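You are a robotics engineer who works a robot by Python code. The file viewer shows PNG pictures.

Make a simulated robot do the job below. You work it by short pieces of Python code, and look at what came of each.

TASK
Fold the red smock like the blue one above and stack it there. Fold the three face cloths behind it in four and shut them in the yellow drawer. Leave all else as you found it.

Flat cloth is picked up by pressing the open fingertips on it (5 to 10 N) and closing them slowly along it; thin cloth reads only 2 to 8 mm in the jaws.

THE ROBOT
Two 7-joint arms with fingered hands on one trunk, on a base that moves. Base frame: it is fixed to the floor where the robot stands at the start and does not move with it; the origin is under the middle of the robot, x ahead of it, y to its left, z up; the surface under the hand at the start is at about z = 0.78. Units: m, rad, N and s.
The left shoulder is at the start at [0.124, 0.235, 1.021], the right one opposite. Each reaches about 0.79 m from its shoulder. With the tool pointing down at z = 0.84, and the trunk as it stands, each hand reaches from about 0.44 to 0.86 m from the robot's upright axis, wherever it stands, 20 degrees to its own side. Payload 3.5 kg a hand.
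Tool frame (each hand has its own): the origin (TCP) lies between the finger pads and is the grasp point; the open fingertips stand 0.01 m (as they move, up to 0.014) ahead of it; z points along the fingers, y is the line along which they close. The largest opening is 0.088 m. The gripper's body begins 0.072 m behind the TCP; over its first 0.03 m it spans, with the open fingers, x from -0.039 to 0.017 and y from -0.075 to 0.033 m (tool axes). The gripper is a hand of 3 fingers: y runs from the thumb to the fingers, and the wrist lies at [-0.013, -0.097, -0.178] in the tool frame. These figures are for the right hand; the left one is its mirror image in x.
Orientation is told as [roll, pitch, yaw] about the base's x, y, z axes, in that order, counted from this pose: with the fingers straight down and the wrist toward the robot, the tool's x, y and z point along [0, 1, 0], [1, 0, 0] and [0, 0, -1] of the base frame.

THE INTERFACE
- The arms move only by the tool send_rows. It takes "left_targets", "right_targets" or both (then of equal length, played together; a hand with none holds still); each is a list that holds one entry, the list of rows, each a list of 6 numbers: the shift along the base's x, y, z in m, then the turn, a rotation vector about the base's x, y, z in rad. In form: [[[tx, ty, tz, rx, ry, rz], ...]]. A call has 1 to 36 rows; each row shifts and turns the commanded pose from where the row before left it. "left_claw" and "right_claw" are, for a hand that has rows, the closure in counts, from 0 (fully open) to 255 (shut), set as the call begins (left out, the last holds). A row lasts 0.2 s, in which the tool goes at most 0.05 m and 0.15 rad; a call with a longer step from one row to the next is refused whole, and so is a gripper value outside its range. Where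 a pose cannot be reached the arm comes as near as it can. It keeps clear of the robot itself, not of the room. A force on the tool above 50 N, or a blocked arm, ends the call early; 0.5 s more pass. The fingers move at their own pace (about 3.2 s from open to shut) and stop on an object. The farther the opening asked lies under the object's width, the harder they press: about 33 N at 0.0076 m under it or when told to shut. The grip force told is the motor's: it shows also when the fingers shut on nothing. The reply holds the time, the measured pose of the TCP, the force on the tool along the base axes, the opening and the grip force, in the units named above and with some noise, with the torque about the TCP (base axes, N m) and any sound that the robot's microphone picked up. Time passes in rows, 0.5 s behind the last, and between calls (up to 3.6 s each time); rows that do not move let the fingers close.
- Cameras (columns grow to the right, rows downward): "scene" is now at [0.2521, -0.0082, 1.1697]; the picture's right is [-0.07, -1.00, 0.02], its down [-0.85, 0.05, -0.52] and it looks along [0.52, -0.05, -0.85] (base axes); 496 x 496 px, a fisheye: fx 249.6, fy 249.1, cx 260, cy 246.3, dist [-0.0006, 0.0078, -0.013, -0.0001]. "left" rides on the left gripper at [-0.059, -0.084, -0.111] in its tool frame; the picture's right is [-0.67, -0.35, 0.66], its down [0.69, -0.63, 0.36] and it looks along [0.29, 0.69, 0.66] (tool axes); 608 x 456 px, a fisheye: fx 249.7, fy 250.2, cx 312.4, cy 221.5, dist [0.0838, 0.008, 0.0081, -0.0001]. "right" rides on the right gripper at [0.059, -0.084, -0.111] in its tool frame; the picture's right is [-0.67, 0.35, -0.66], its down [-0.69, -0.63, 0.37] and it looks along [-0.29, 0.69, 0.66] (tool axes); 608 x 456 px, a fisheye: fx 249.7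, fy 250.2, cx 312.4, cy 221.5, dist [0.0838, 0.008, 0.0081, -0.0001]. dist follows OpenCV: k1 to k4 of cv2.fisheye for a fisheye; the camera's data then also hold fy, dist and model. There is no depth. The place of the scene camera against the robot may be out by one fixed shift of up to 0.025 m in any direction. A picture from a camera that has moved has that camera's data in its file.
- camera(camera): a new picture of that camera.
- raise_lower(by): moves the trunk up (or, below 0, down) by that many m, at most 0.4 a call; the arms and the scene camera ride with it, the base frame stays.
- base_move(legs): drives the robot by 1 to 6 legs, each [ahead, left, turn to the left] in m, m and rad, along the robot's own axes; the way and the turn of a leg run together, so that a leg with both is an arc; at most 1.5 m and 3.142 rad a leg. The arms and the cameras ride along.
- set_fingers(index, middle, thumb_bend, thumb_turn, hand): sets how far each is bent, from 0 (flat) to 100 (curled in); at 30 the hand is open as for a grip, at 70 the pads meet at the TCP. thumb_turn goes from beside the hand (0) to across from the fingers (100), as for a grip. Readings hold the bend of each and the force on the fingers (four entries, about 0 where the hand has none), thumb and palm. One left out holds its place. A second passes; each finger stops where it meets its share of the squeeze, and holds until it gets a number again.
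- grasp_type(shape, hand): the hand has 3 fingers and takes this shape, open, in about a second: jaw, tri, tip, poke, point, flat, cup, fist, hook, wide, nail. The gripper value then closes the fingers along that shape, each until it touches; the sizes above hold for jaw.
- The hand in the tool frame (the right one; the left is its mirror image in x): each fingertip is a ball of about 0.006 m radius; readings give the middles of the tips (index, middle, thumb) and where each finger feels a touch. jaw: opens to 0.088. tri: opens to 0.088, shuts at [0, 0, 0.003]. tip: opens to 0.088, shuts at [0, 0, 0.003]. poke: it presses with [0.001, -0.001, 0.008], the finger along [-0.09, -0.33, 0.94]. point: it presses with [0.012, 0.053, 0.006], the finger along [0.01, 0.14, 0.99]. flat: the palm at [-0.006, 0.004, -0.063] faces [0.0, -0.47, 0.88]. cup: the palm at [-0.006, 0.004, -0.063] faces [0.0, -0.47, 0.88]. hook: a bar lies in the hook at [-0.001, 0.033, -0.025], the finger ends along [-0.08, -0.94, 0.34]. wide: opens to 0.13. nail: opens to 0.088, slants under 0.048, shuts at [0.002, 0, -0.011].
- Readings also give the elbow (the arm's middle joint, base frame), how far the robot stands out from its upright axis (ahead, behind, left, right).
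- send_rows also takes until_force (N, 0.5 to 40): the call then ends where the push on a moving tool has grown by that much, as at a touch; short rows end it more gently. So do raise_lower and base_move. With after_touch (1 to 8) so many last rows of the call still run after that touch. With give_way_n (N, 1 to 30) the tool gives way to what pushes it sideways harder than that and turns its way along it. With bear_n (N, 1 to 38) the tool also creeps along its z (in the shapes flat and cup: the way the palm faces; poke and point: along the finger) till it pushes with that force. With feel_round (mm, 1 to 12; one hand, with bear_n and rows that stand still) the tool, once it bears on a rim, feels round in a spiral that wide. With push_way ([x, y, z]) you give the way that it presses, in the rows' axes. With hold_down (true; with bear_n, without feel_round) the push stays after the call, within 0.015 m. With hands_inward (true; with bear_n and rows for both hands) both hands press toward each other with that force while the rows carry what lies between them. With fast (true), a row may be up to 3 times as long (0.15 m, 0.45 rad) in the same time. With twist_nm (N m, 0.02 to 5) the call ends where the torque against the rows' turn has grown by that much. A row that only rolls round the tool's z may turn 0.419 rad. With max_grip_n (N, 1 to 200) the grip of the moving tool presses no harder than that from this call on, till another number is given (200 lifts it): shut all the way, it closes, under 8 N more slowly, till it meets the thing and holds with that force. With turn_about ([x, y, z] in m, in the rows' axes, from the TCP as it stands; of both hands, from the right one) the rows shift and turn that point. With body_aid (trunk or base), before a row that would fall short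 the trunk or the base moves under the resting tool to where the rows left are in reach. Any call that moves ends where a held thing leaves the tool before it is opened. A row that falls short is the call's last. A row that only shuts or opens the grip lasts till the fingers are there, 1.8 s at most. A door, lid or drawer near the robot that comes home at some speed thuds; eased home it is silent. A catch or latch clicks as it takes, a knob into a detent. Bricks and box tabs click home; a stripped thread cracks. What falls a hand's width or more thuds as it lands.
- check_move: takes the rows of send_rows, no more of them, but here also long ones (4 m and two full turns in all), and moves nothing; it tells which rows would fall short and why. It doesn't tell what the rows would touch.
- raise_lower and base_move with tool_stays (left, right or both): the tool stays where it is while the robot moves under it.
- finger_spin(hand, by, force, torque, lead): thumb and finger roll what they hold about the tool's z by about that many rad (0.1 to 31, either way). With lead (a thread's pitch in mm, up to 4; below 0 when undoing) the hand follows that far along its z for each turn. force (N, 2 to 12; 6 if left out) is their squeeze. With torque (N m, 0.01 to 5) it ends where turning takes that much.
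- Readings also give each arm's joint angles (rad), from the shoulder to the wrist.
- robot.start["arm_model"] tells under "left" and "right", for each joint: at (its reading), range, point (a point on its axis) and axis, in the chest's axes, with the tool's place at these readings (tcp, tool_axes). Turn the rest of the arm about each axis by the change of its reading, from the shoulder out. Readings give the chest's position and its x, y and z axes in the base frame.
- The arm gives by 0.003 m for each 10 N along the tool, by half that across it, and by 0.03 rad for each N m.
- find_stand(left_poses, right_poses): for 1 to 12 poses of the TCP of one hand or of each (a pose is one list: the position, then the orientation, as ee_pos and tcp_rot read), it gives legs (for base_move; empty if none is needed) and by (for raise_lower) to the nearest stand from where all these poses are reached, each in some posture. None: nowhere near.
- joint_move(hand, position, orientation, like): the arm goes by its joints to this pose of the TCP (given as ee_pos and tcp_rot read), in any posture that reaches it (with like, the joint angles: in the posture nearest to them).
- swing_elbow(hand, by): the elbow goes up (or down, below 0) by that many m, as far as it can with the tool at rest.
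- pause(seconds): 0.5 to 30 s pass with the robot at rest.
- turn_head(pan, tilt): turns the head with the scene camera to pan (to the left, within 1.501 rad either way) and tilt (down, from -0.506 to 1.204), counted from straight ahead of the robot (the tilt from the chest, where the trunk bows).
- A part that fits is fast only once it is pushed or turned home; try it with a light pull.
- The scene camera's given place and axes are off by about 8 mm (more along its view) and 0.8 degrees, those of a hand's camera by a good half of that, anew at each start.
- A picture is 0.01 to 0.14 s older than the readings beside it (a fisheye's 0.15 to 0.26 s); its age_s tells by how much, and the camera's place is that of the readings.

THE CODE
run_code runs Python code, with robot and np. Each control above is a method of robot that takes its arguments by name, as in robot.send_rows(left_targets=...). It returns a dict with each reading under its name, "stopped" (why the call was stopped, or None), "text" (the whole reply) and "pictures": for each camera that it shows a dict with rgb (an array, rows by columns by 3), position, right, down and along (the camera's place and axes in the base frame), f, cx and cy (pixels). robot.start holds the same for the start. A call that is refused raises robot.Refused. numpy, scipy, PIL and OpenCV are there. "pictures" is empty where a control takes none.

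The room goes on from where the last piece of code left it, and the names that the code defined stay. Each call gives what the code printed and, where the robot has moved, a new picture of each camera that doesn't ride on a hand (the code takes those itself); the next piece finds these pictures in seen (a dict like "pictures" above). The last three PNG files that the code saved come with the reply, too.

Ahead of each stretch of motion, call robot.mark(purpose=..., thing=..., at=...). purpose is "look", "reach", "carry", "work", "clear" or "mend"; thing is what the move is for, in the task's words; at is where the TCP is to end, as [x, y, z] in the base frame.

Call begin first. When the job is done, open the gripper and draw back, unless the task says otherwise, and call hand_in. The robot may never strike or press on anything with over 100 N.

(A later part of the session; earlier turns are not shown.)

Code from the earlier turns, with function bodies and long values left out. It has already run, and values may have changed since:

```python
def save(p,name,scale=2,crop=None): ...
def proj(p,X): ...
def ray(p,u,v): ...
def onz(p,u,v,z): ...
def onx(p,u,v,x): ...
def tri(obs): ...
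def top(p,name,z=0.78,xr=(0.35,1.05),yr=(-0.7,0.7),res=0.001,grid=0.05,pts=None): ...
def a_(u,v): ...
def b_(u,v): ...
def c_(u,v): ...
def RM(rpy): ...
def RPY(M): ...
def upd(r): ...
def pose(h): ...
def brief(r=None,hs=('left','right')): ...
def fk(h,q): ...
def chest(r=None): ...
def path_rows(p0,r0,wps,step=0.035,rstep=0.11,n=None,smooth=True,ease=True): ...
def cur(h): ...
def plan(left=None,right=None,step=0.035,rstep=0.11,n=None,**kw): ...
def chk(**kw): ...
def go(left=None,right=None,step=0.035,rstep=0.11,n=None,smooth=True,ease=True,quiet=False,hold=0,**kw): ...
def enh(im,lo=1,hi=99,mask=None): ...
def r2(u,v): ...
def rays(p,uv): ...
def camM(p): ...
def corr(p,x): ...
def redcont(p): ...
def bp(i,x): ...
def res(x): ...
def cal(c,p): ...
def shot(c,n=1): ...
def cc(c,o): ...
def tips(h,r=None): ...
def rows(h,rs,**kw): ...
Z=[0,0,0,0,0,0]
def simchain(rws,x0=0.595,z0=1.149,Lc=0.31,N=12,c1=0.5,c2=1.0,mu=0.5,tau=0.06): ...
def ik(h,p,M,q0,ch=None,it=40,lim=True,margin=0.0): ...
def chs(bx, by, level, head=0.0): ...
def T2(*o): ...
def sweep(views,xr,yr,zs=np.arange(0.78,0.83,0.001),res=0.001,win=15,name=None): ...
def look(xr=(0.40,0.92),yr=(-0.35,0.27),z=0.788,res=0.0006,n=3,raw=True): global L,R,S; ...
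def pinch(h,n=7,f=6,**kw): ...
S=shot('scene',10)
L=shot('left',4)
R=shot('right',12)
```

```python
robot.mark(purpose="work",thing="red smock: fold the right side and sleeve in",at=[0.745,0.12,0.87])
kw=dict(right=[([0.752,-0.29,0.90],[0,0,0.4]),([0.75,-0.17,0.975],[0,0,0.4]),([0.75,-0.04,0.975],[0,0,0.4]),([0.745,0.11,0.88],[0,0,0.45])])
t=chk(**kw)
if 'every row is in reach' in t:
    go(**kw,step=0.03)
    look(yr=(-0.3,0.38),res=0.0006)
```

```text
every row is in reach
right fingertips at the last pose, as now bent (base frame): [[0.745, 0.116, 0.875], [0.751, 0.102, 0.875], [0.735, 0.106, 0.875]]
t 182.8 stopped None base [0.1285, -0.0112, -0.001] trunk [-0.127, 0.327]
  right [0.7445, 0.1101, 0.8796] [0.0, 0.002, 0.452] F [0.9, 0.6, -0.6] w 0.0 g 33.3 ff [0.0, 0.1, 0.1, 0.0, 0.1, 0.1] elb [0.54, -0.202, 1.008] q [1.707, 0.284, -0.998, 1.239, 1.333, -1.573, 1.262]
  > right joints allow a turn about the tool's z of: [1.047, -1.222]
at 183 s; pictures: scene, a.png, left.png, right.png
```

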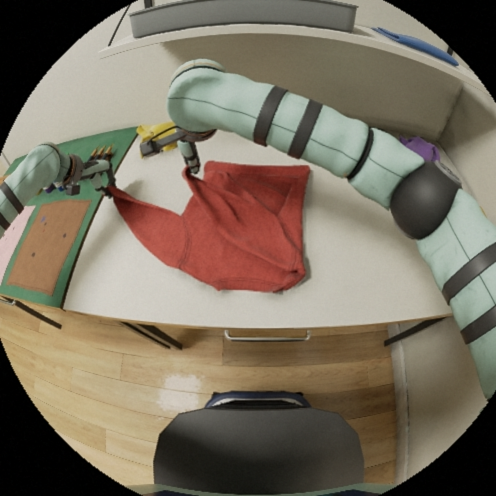

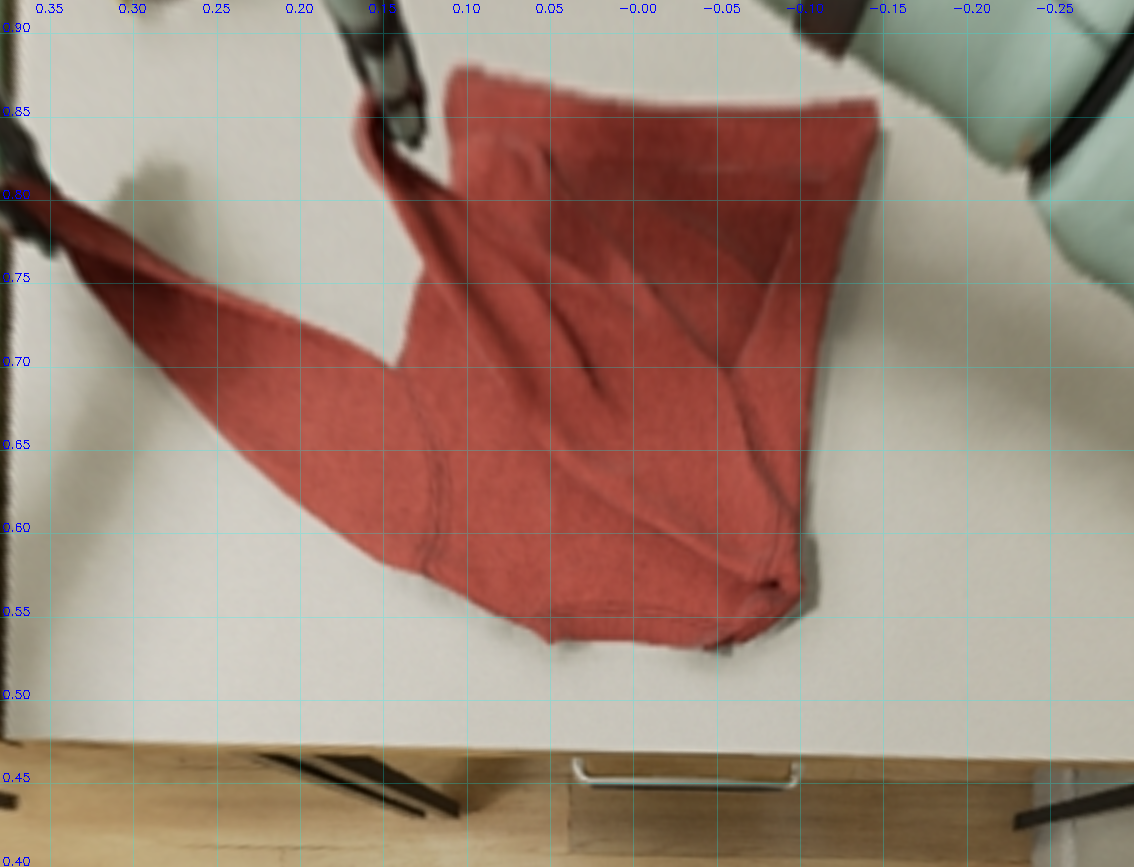

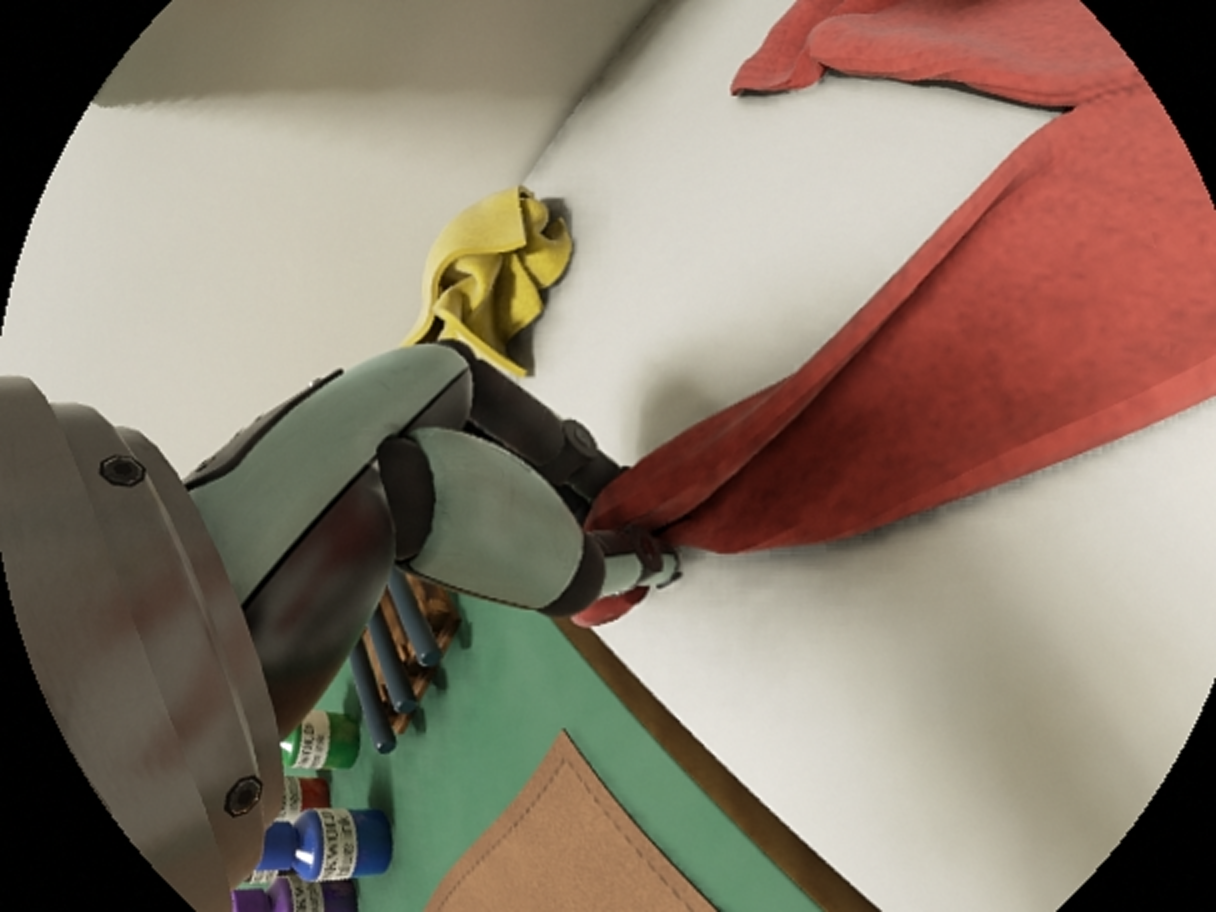

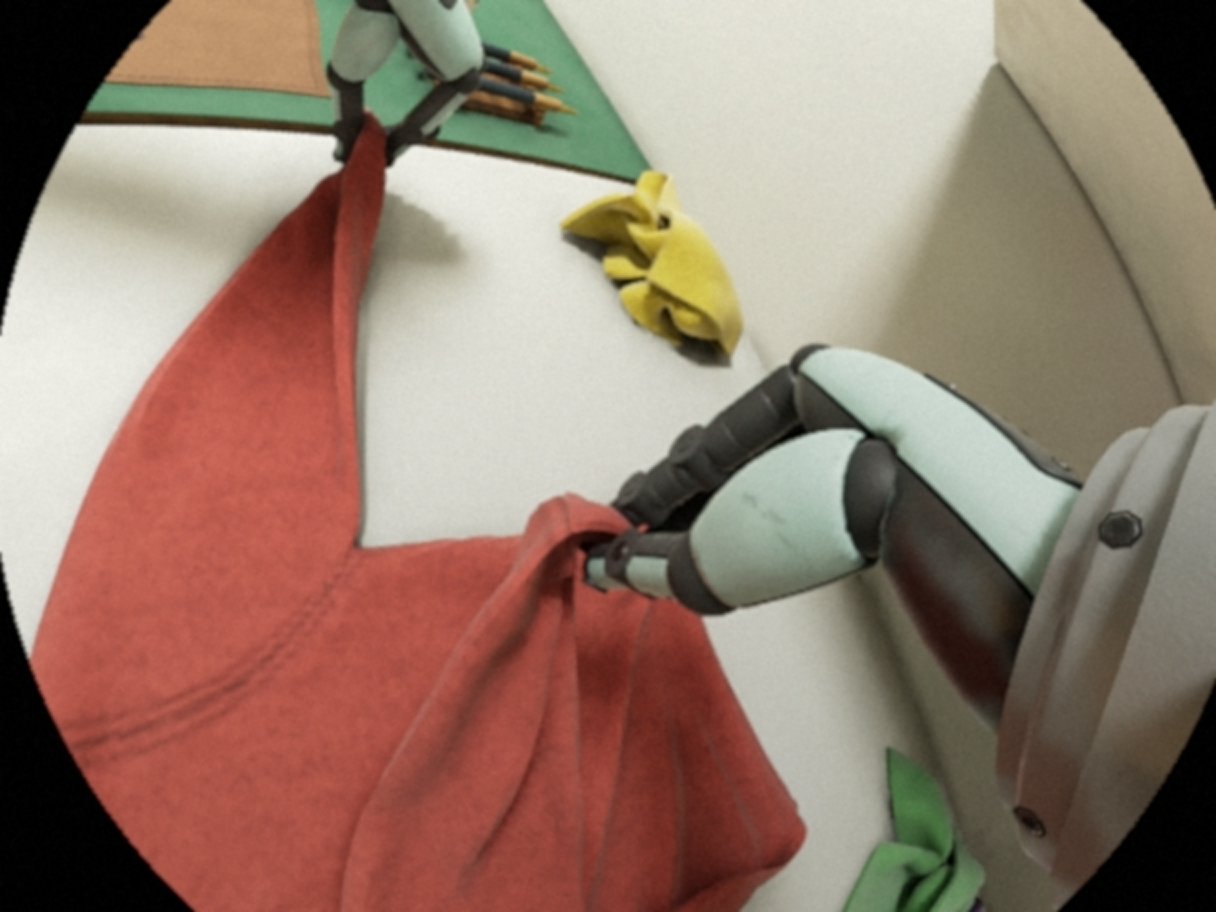

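```python
robot.mark(purpose="work",thing="red smock: lay the right sleeve back",at=[0.80,-0.04,0.803])
go(right=[([0.755,0.075,0.872],[0,0,0.55]),([0.78,0.01,0.86],[0,0,0.75]),([0.80,-0.04,0.805],[0,0,0.85])],step=0.02)
look(yr=(-0.3,0.38),res=0.0006)
```

```text
t 185.7 stopped None base [0.1285, -0.0112, -0.001] trunk [-0.127, 0.327]
  right [0.8005, -0.0402, 0.8046] [0.002, 0.003, 0.852] F [1.4, 1.8, 0.3] w 0.0 g 32.9 ff [0.0, 0.1, 0.1, 0.0, 0.0, 0.0] elb [0.524, -0.306, 0.952] q [1.422, 0.548, -0.827, 1.192, 1.529, -1.286, 0.293]
  > right joints allow a turn about the tool's z of: [1.92, -0.698]
at 186 s; pictures: scene, a.png, left.png, right.png
```

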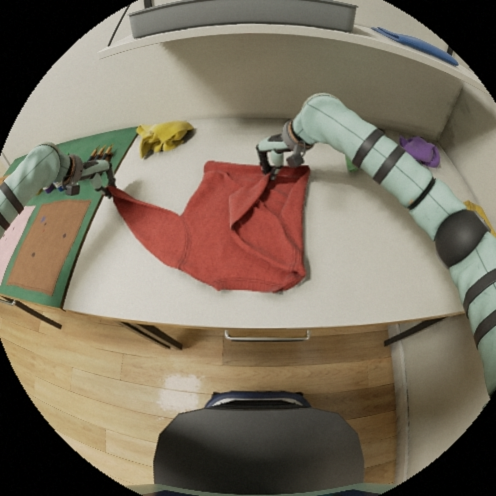

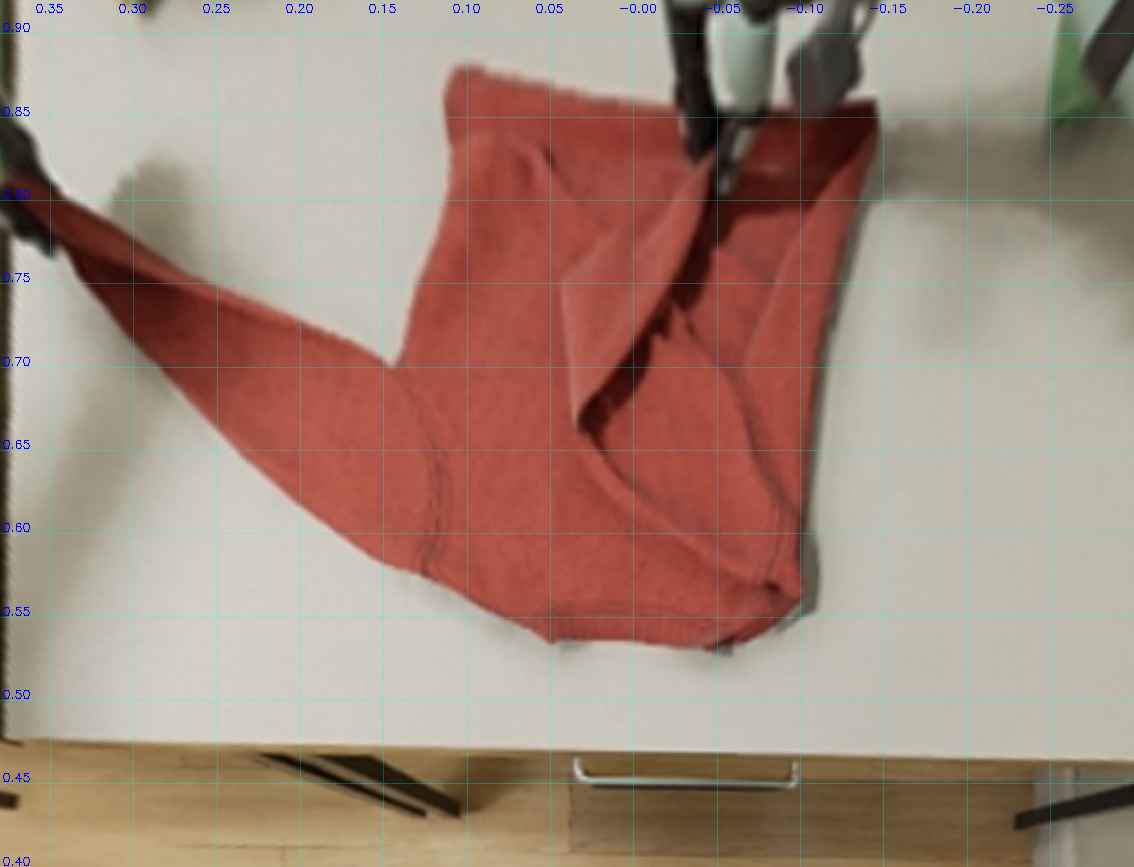

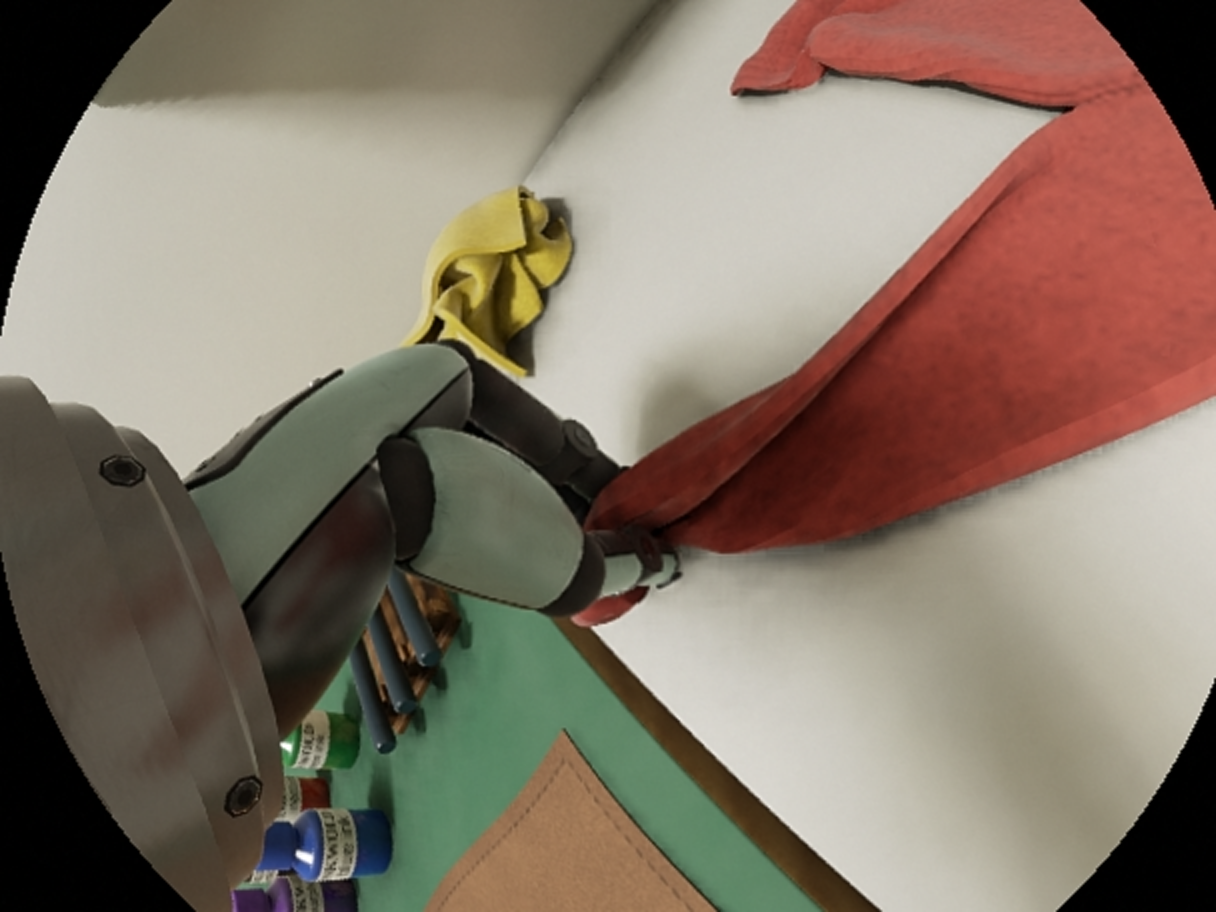

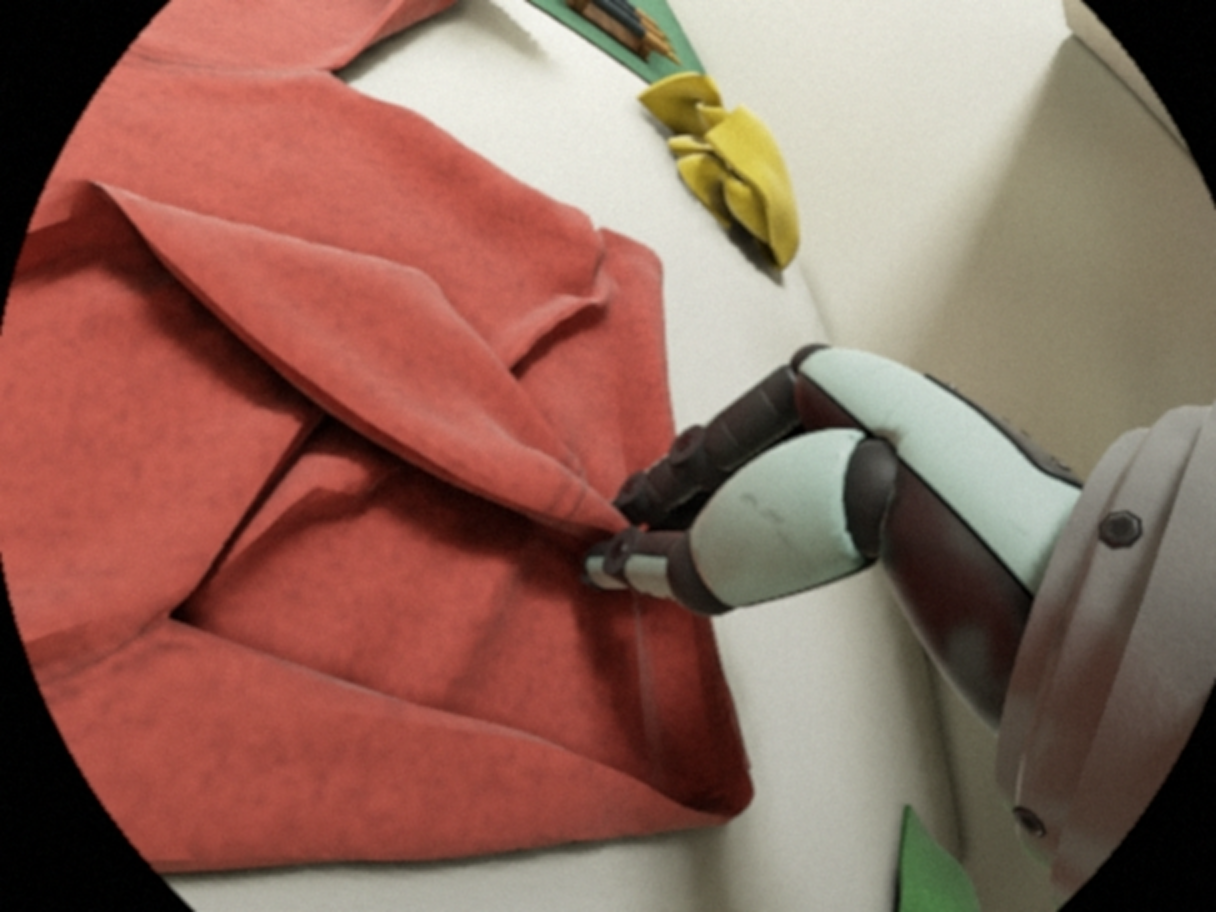

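```python
robot.mark(purpose="clear",thing="red smock's right cuff",at=[0.76,-0.33,0.89])
r=rows('right',[Z]*2,right_claw=160)
go(right=[([0.80,-0.045,0.845],None),([0.78,-0.2,0.89],[0,0,0.8]),([0.76,-0.33,0.89],[0,0,0.8])],step=0.04,quiet=True)
robot.mark(purpose="work",thing="red smock: fold the left side and sleeve in",at=[0.755,-0.125,0.885])
kw=dict(left=[([0.762,0.255,0.90],[0,0,-0.4]),([0.758,0.14,0.975],[0,0,-0.4]),([0.755,0.02,0.975],[0,0,-0.4]),([0.752,-0.12,0.885],[0,0,-0.45])])
t=chk(**kw)
if 'every row is in reach' in t:
    go(**kw,step=0.03)
    look(yr=(-0.3,0.25),res=0.0005)
```

```text
t 186.9 stopped None base [0.1285, -0.0112, -0.001] trunk [-0.127, 0.327]
  right [0.8004, -0.04, 0.8047] [0.002, 0.003, 0.85] F [1.4, 1.8, 0.4] w 0.0336 g 0.1 ff [0.0, 0.0, 0.0, 0.0, 0.1, 0.0] elb [0.524, -0.306, 0.952] q [1.422, 0.548, -0.827, 1.192, 1.529, -1.288, 0.295]
  > left_mean force: [-0.85, -1.35, -2.86]
  > right_mean force: [1.37, 1.81, 0.44]
  > right joints allow a turn about the tool's z of: [1.92, -0.698]
every row is in reach
left fingertips at the last pose, as now bent (base frame): [[0.752, -0.127, 0.881], [0.754, -0.111, 0.882], [0.744, -0.117, 0.882]]
t 194.7 stopped None base [0.1285, -0.0112, -0.001] trunk [-0.127, 0.327]
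  left [0.7525, -0.1213, 0.8853] [-0.003, 0.003, -0.443] F [-2.4, 0.4, -0.4] w 0.0 g 33.1 ff [0.0, 0.1, 0.1, 0.1, 0.0, 0.0] elb [0.547, 0.193, 1.036] q [1.785, 0.37, -1.131, 1.25, 1.426, -1.475, 1.278]
  > left joints allow a turn about the tool's z of: [1.222, -1.047]
at 195 s; pictures: scene, a.png, left.png, right.png
```

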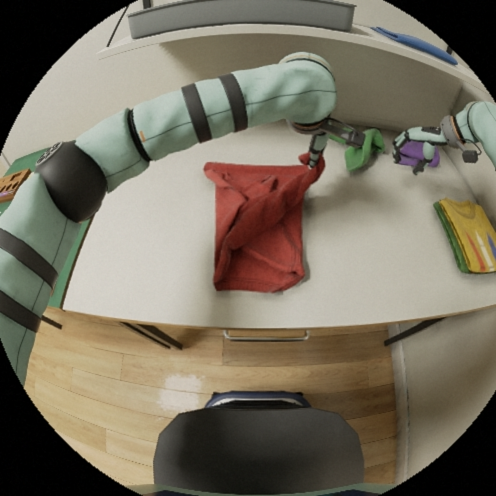

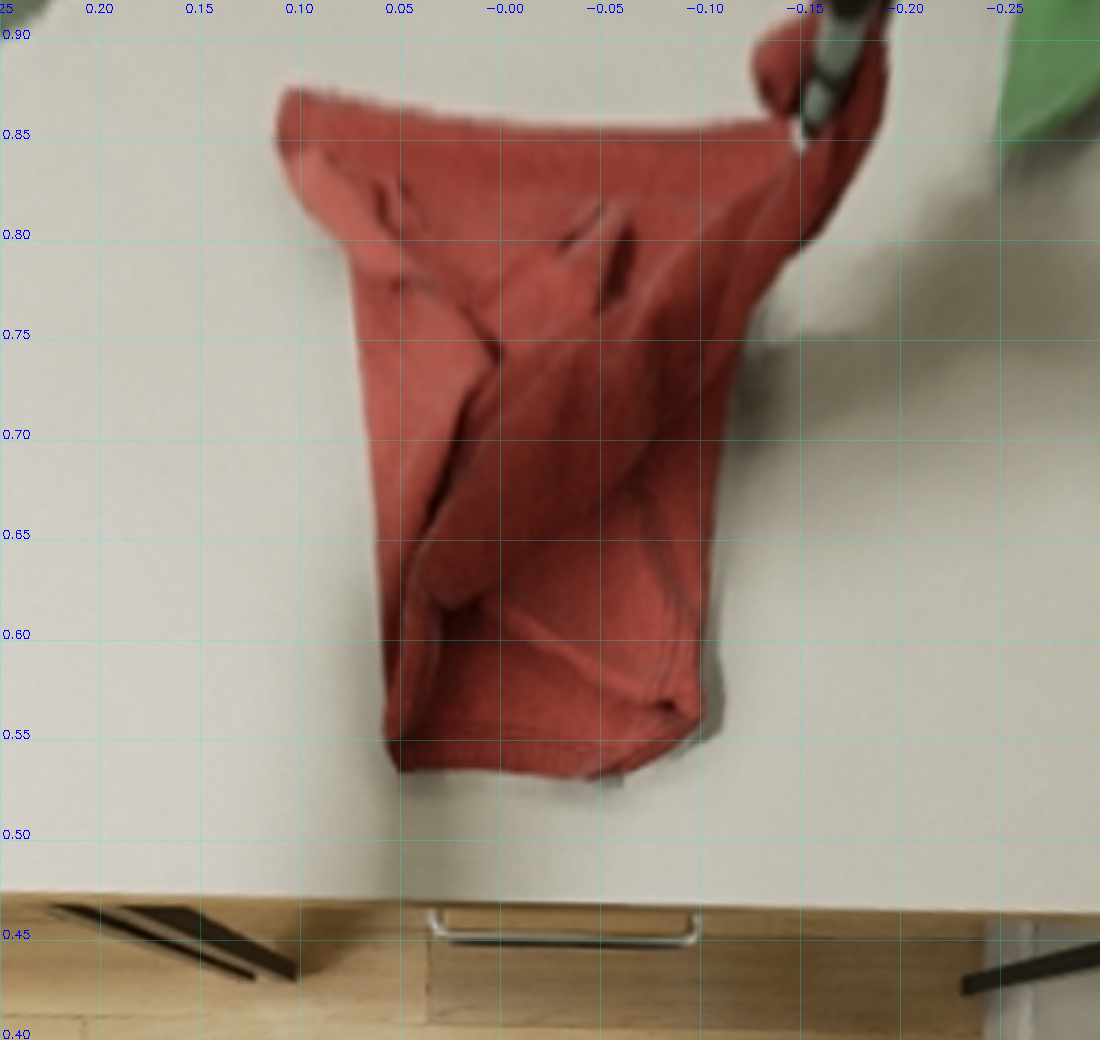

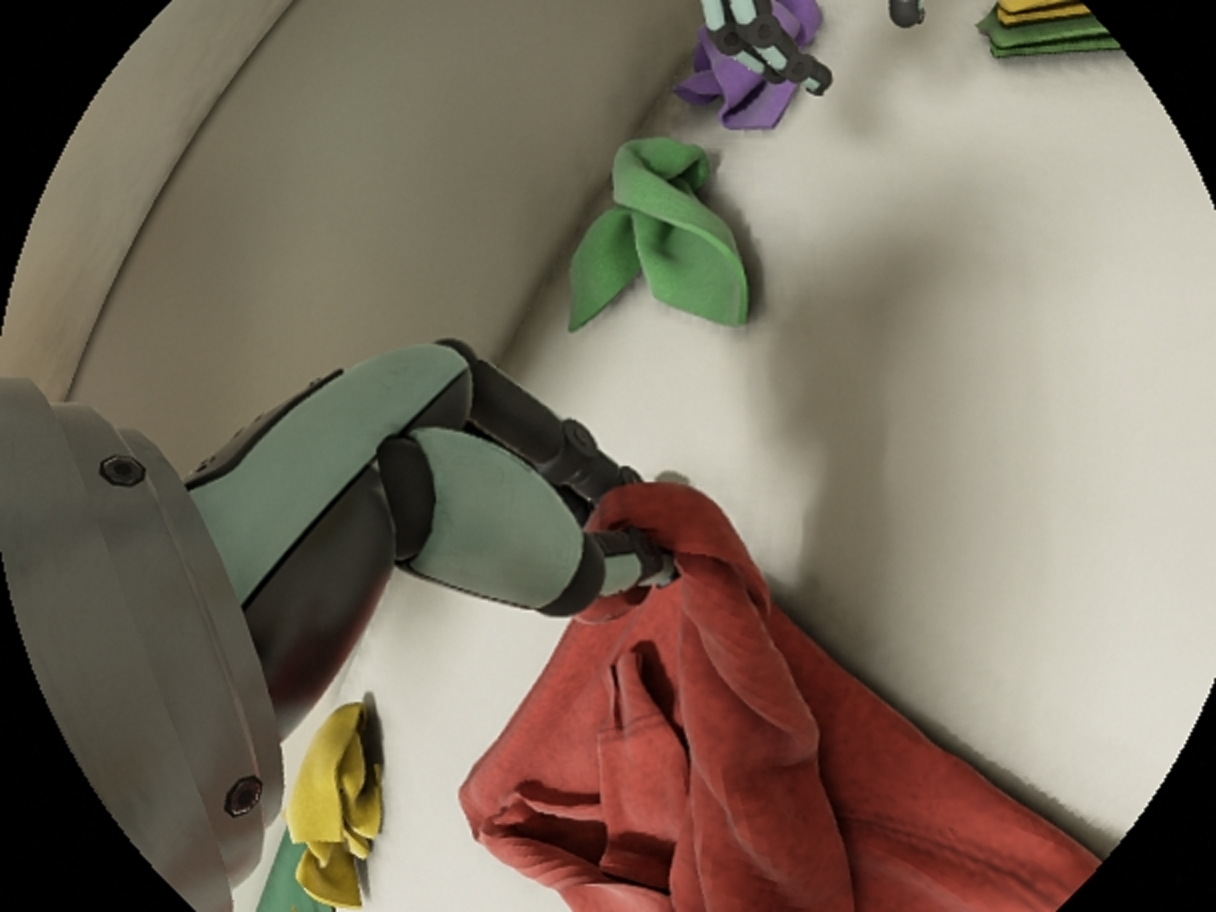

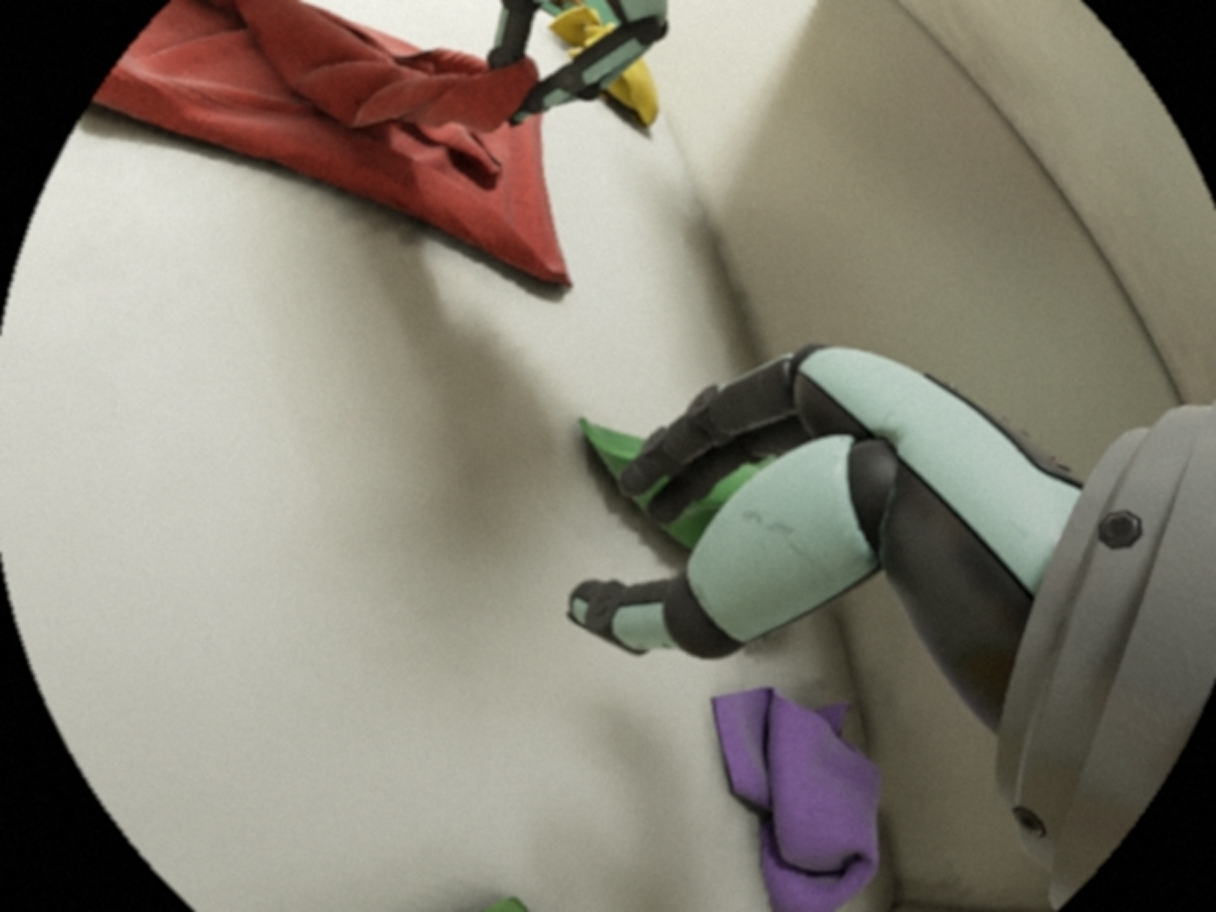

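```python
robot.mark(purpose="work",thing="red smock: lay the left sleeve back",at=[0.80,0.015,0.808])
go(left=[([0.76,-0.085,0.875],[0,0,-0.55]),([0.785,-0.025,0.862],[0,0,-0.75]),([0.803,0.015,0.81],[0,0,-0.85])],step=0.02)
look(yr=(-0.3,0.25),res=0.0005)
```

```text
t 197.2 stopped None base [0.1285, -0.0112, -0.001] trunk [-0.127, 0.327]
  left [0.8035, 0.0162, 0.8094] [-0.002, 0.002, -0.853] F [-0.9, -1.1, -3.2] w 0.0 g 33.3 ff [0.0, 0.0, 0.0, 0.0, 0.0, 0.1] elb [0.532, 0.291, 0.973] q [1.489, 0.609, -0.962, 1.197, 1.6, -1.196, 0.304]
  > left joints allow a turn about the tool's z of: [0.698, -1.92]
at 197 s; pictures: scene, a.png, left.png, right.png
```

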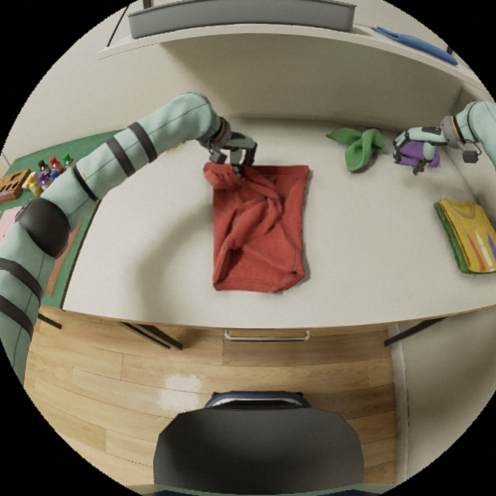

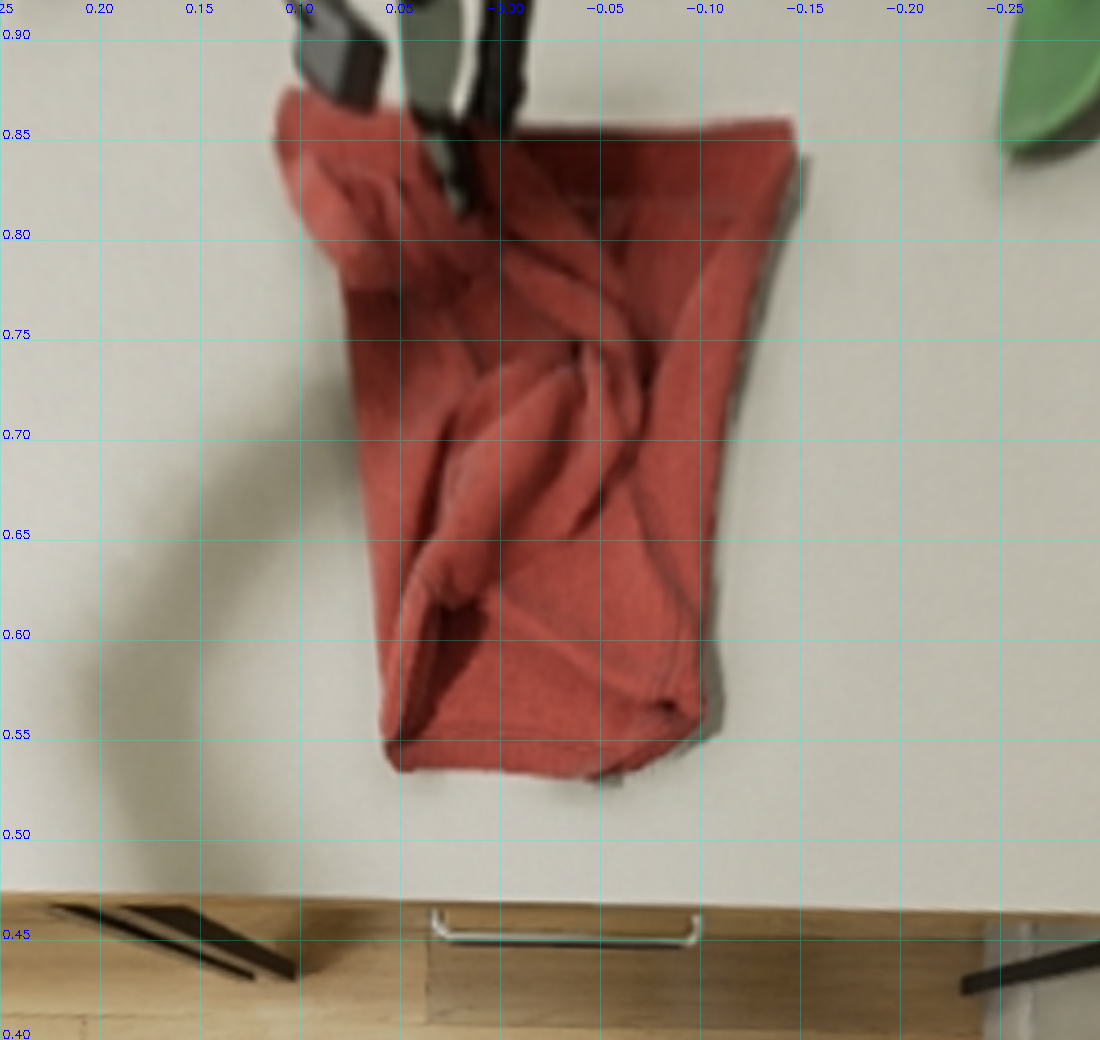

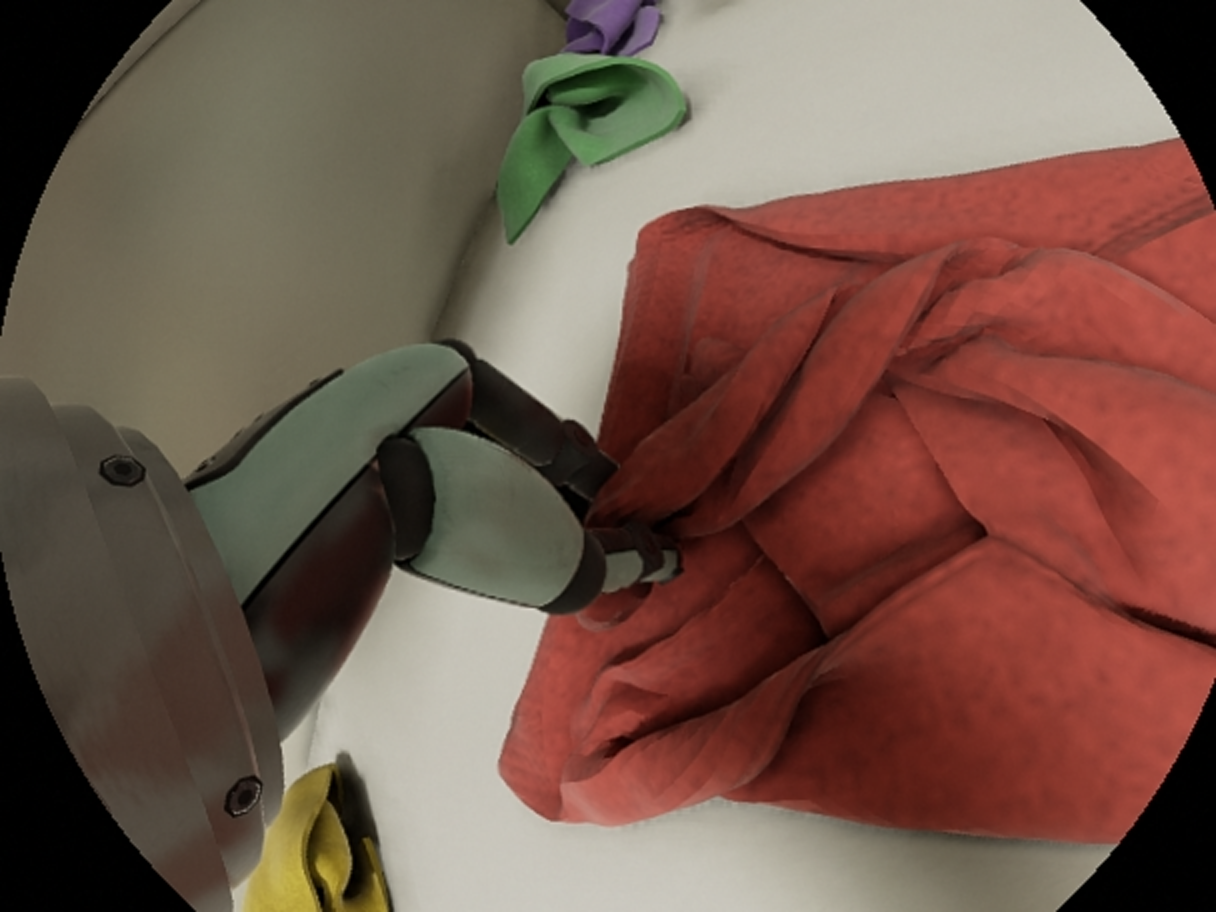

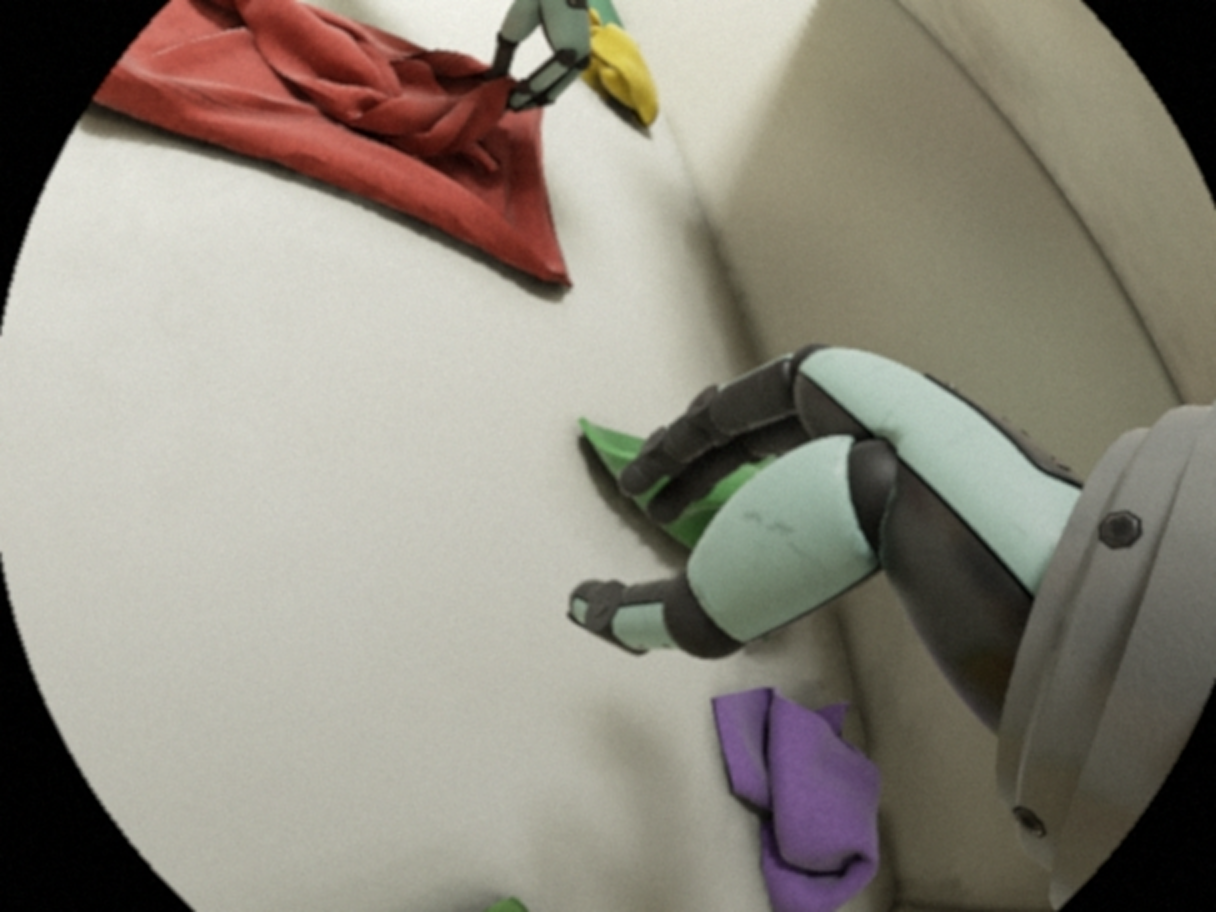

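```python
robot.mark(purpose="mend",thing="red smock: untwist the left sleeve",at=[0.70,0.07,1.01])
kw=dict(left=[([0.78,0.02,0.90],[0,0,-0.8]),([0.72,0.06,1.015],[0,0,-0.5])])
t=chk(**kw)
if 'every row is in reach' in t:
    go(**kw,step=0.03)
    look(yr=(-0.3,0.25),res=0.0005)
    save(S,'a.png',5,(130,60,340,310))
```

```text
every row is in reach
left fingertips at the last pose, as now bent (base frame): [[0.72, 0.053, 1.012], [0.721, 0.069, 1.014], [0.711, 0.063, 1.013]]
t 200.0 stopped None base [0.1285, -0.0112, -0.001] trunk [-0.127, 0.327]
  left [0.7193, 0.0596, 1.0157] [0.004, -0.007, -0.506] F [-1.2, -1.6, -1.4] w 0.0 g 32.9 ff [0.1, 0.0, 0.1, 0.0, 0.0, 0.1] elb [0.509, 0.362, 1.108] q [1.847, 0.991, -1.009, 1.719, 1.859, -1.613, 1.159]
  > left joints allow a turn about the tool's z of: [1.571, -1.92]
at 200 s; pictures: scene, left.png, right.png, a.png
```

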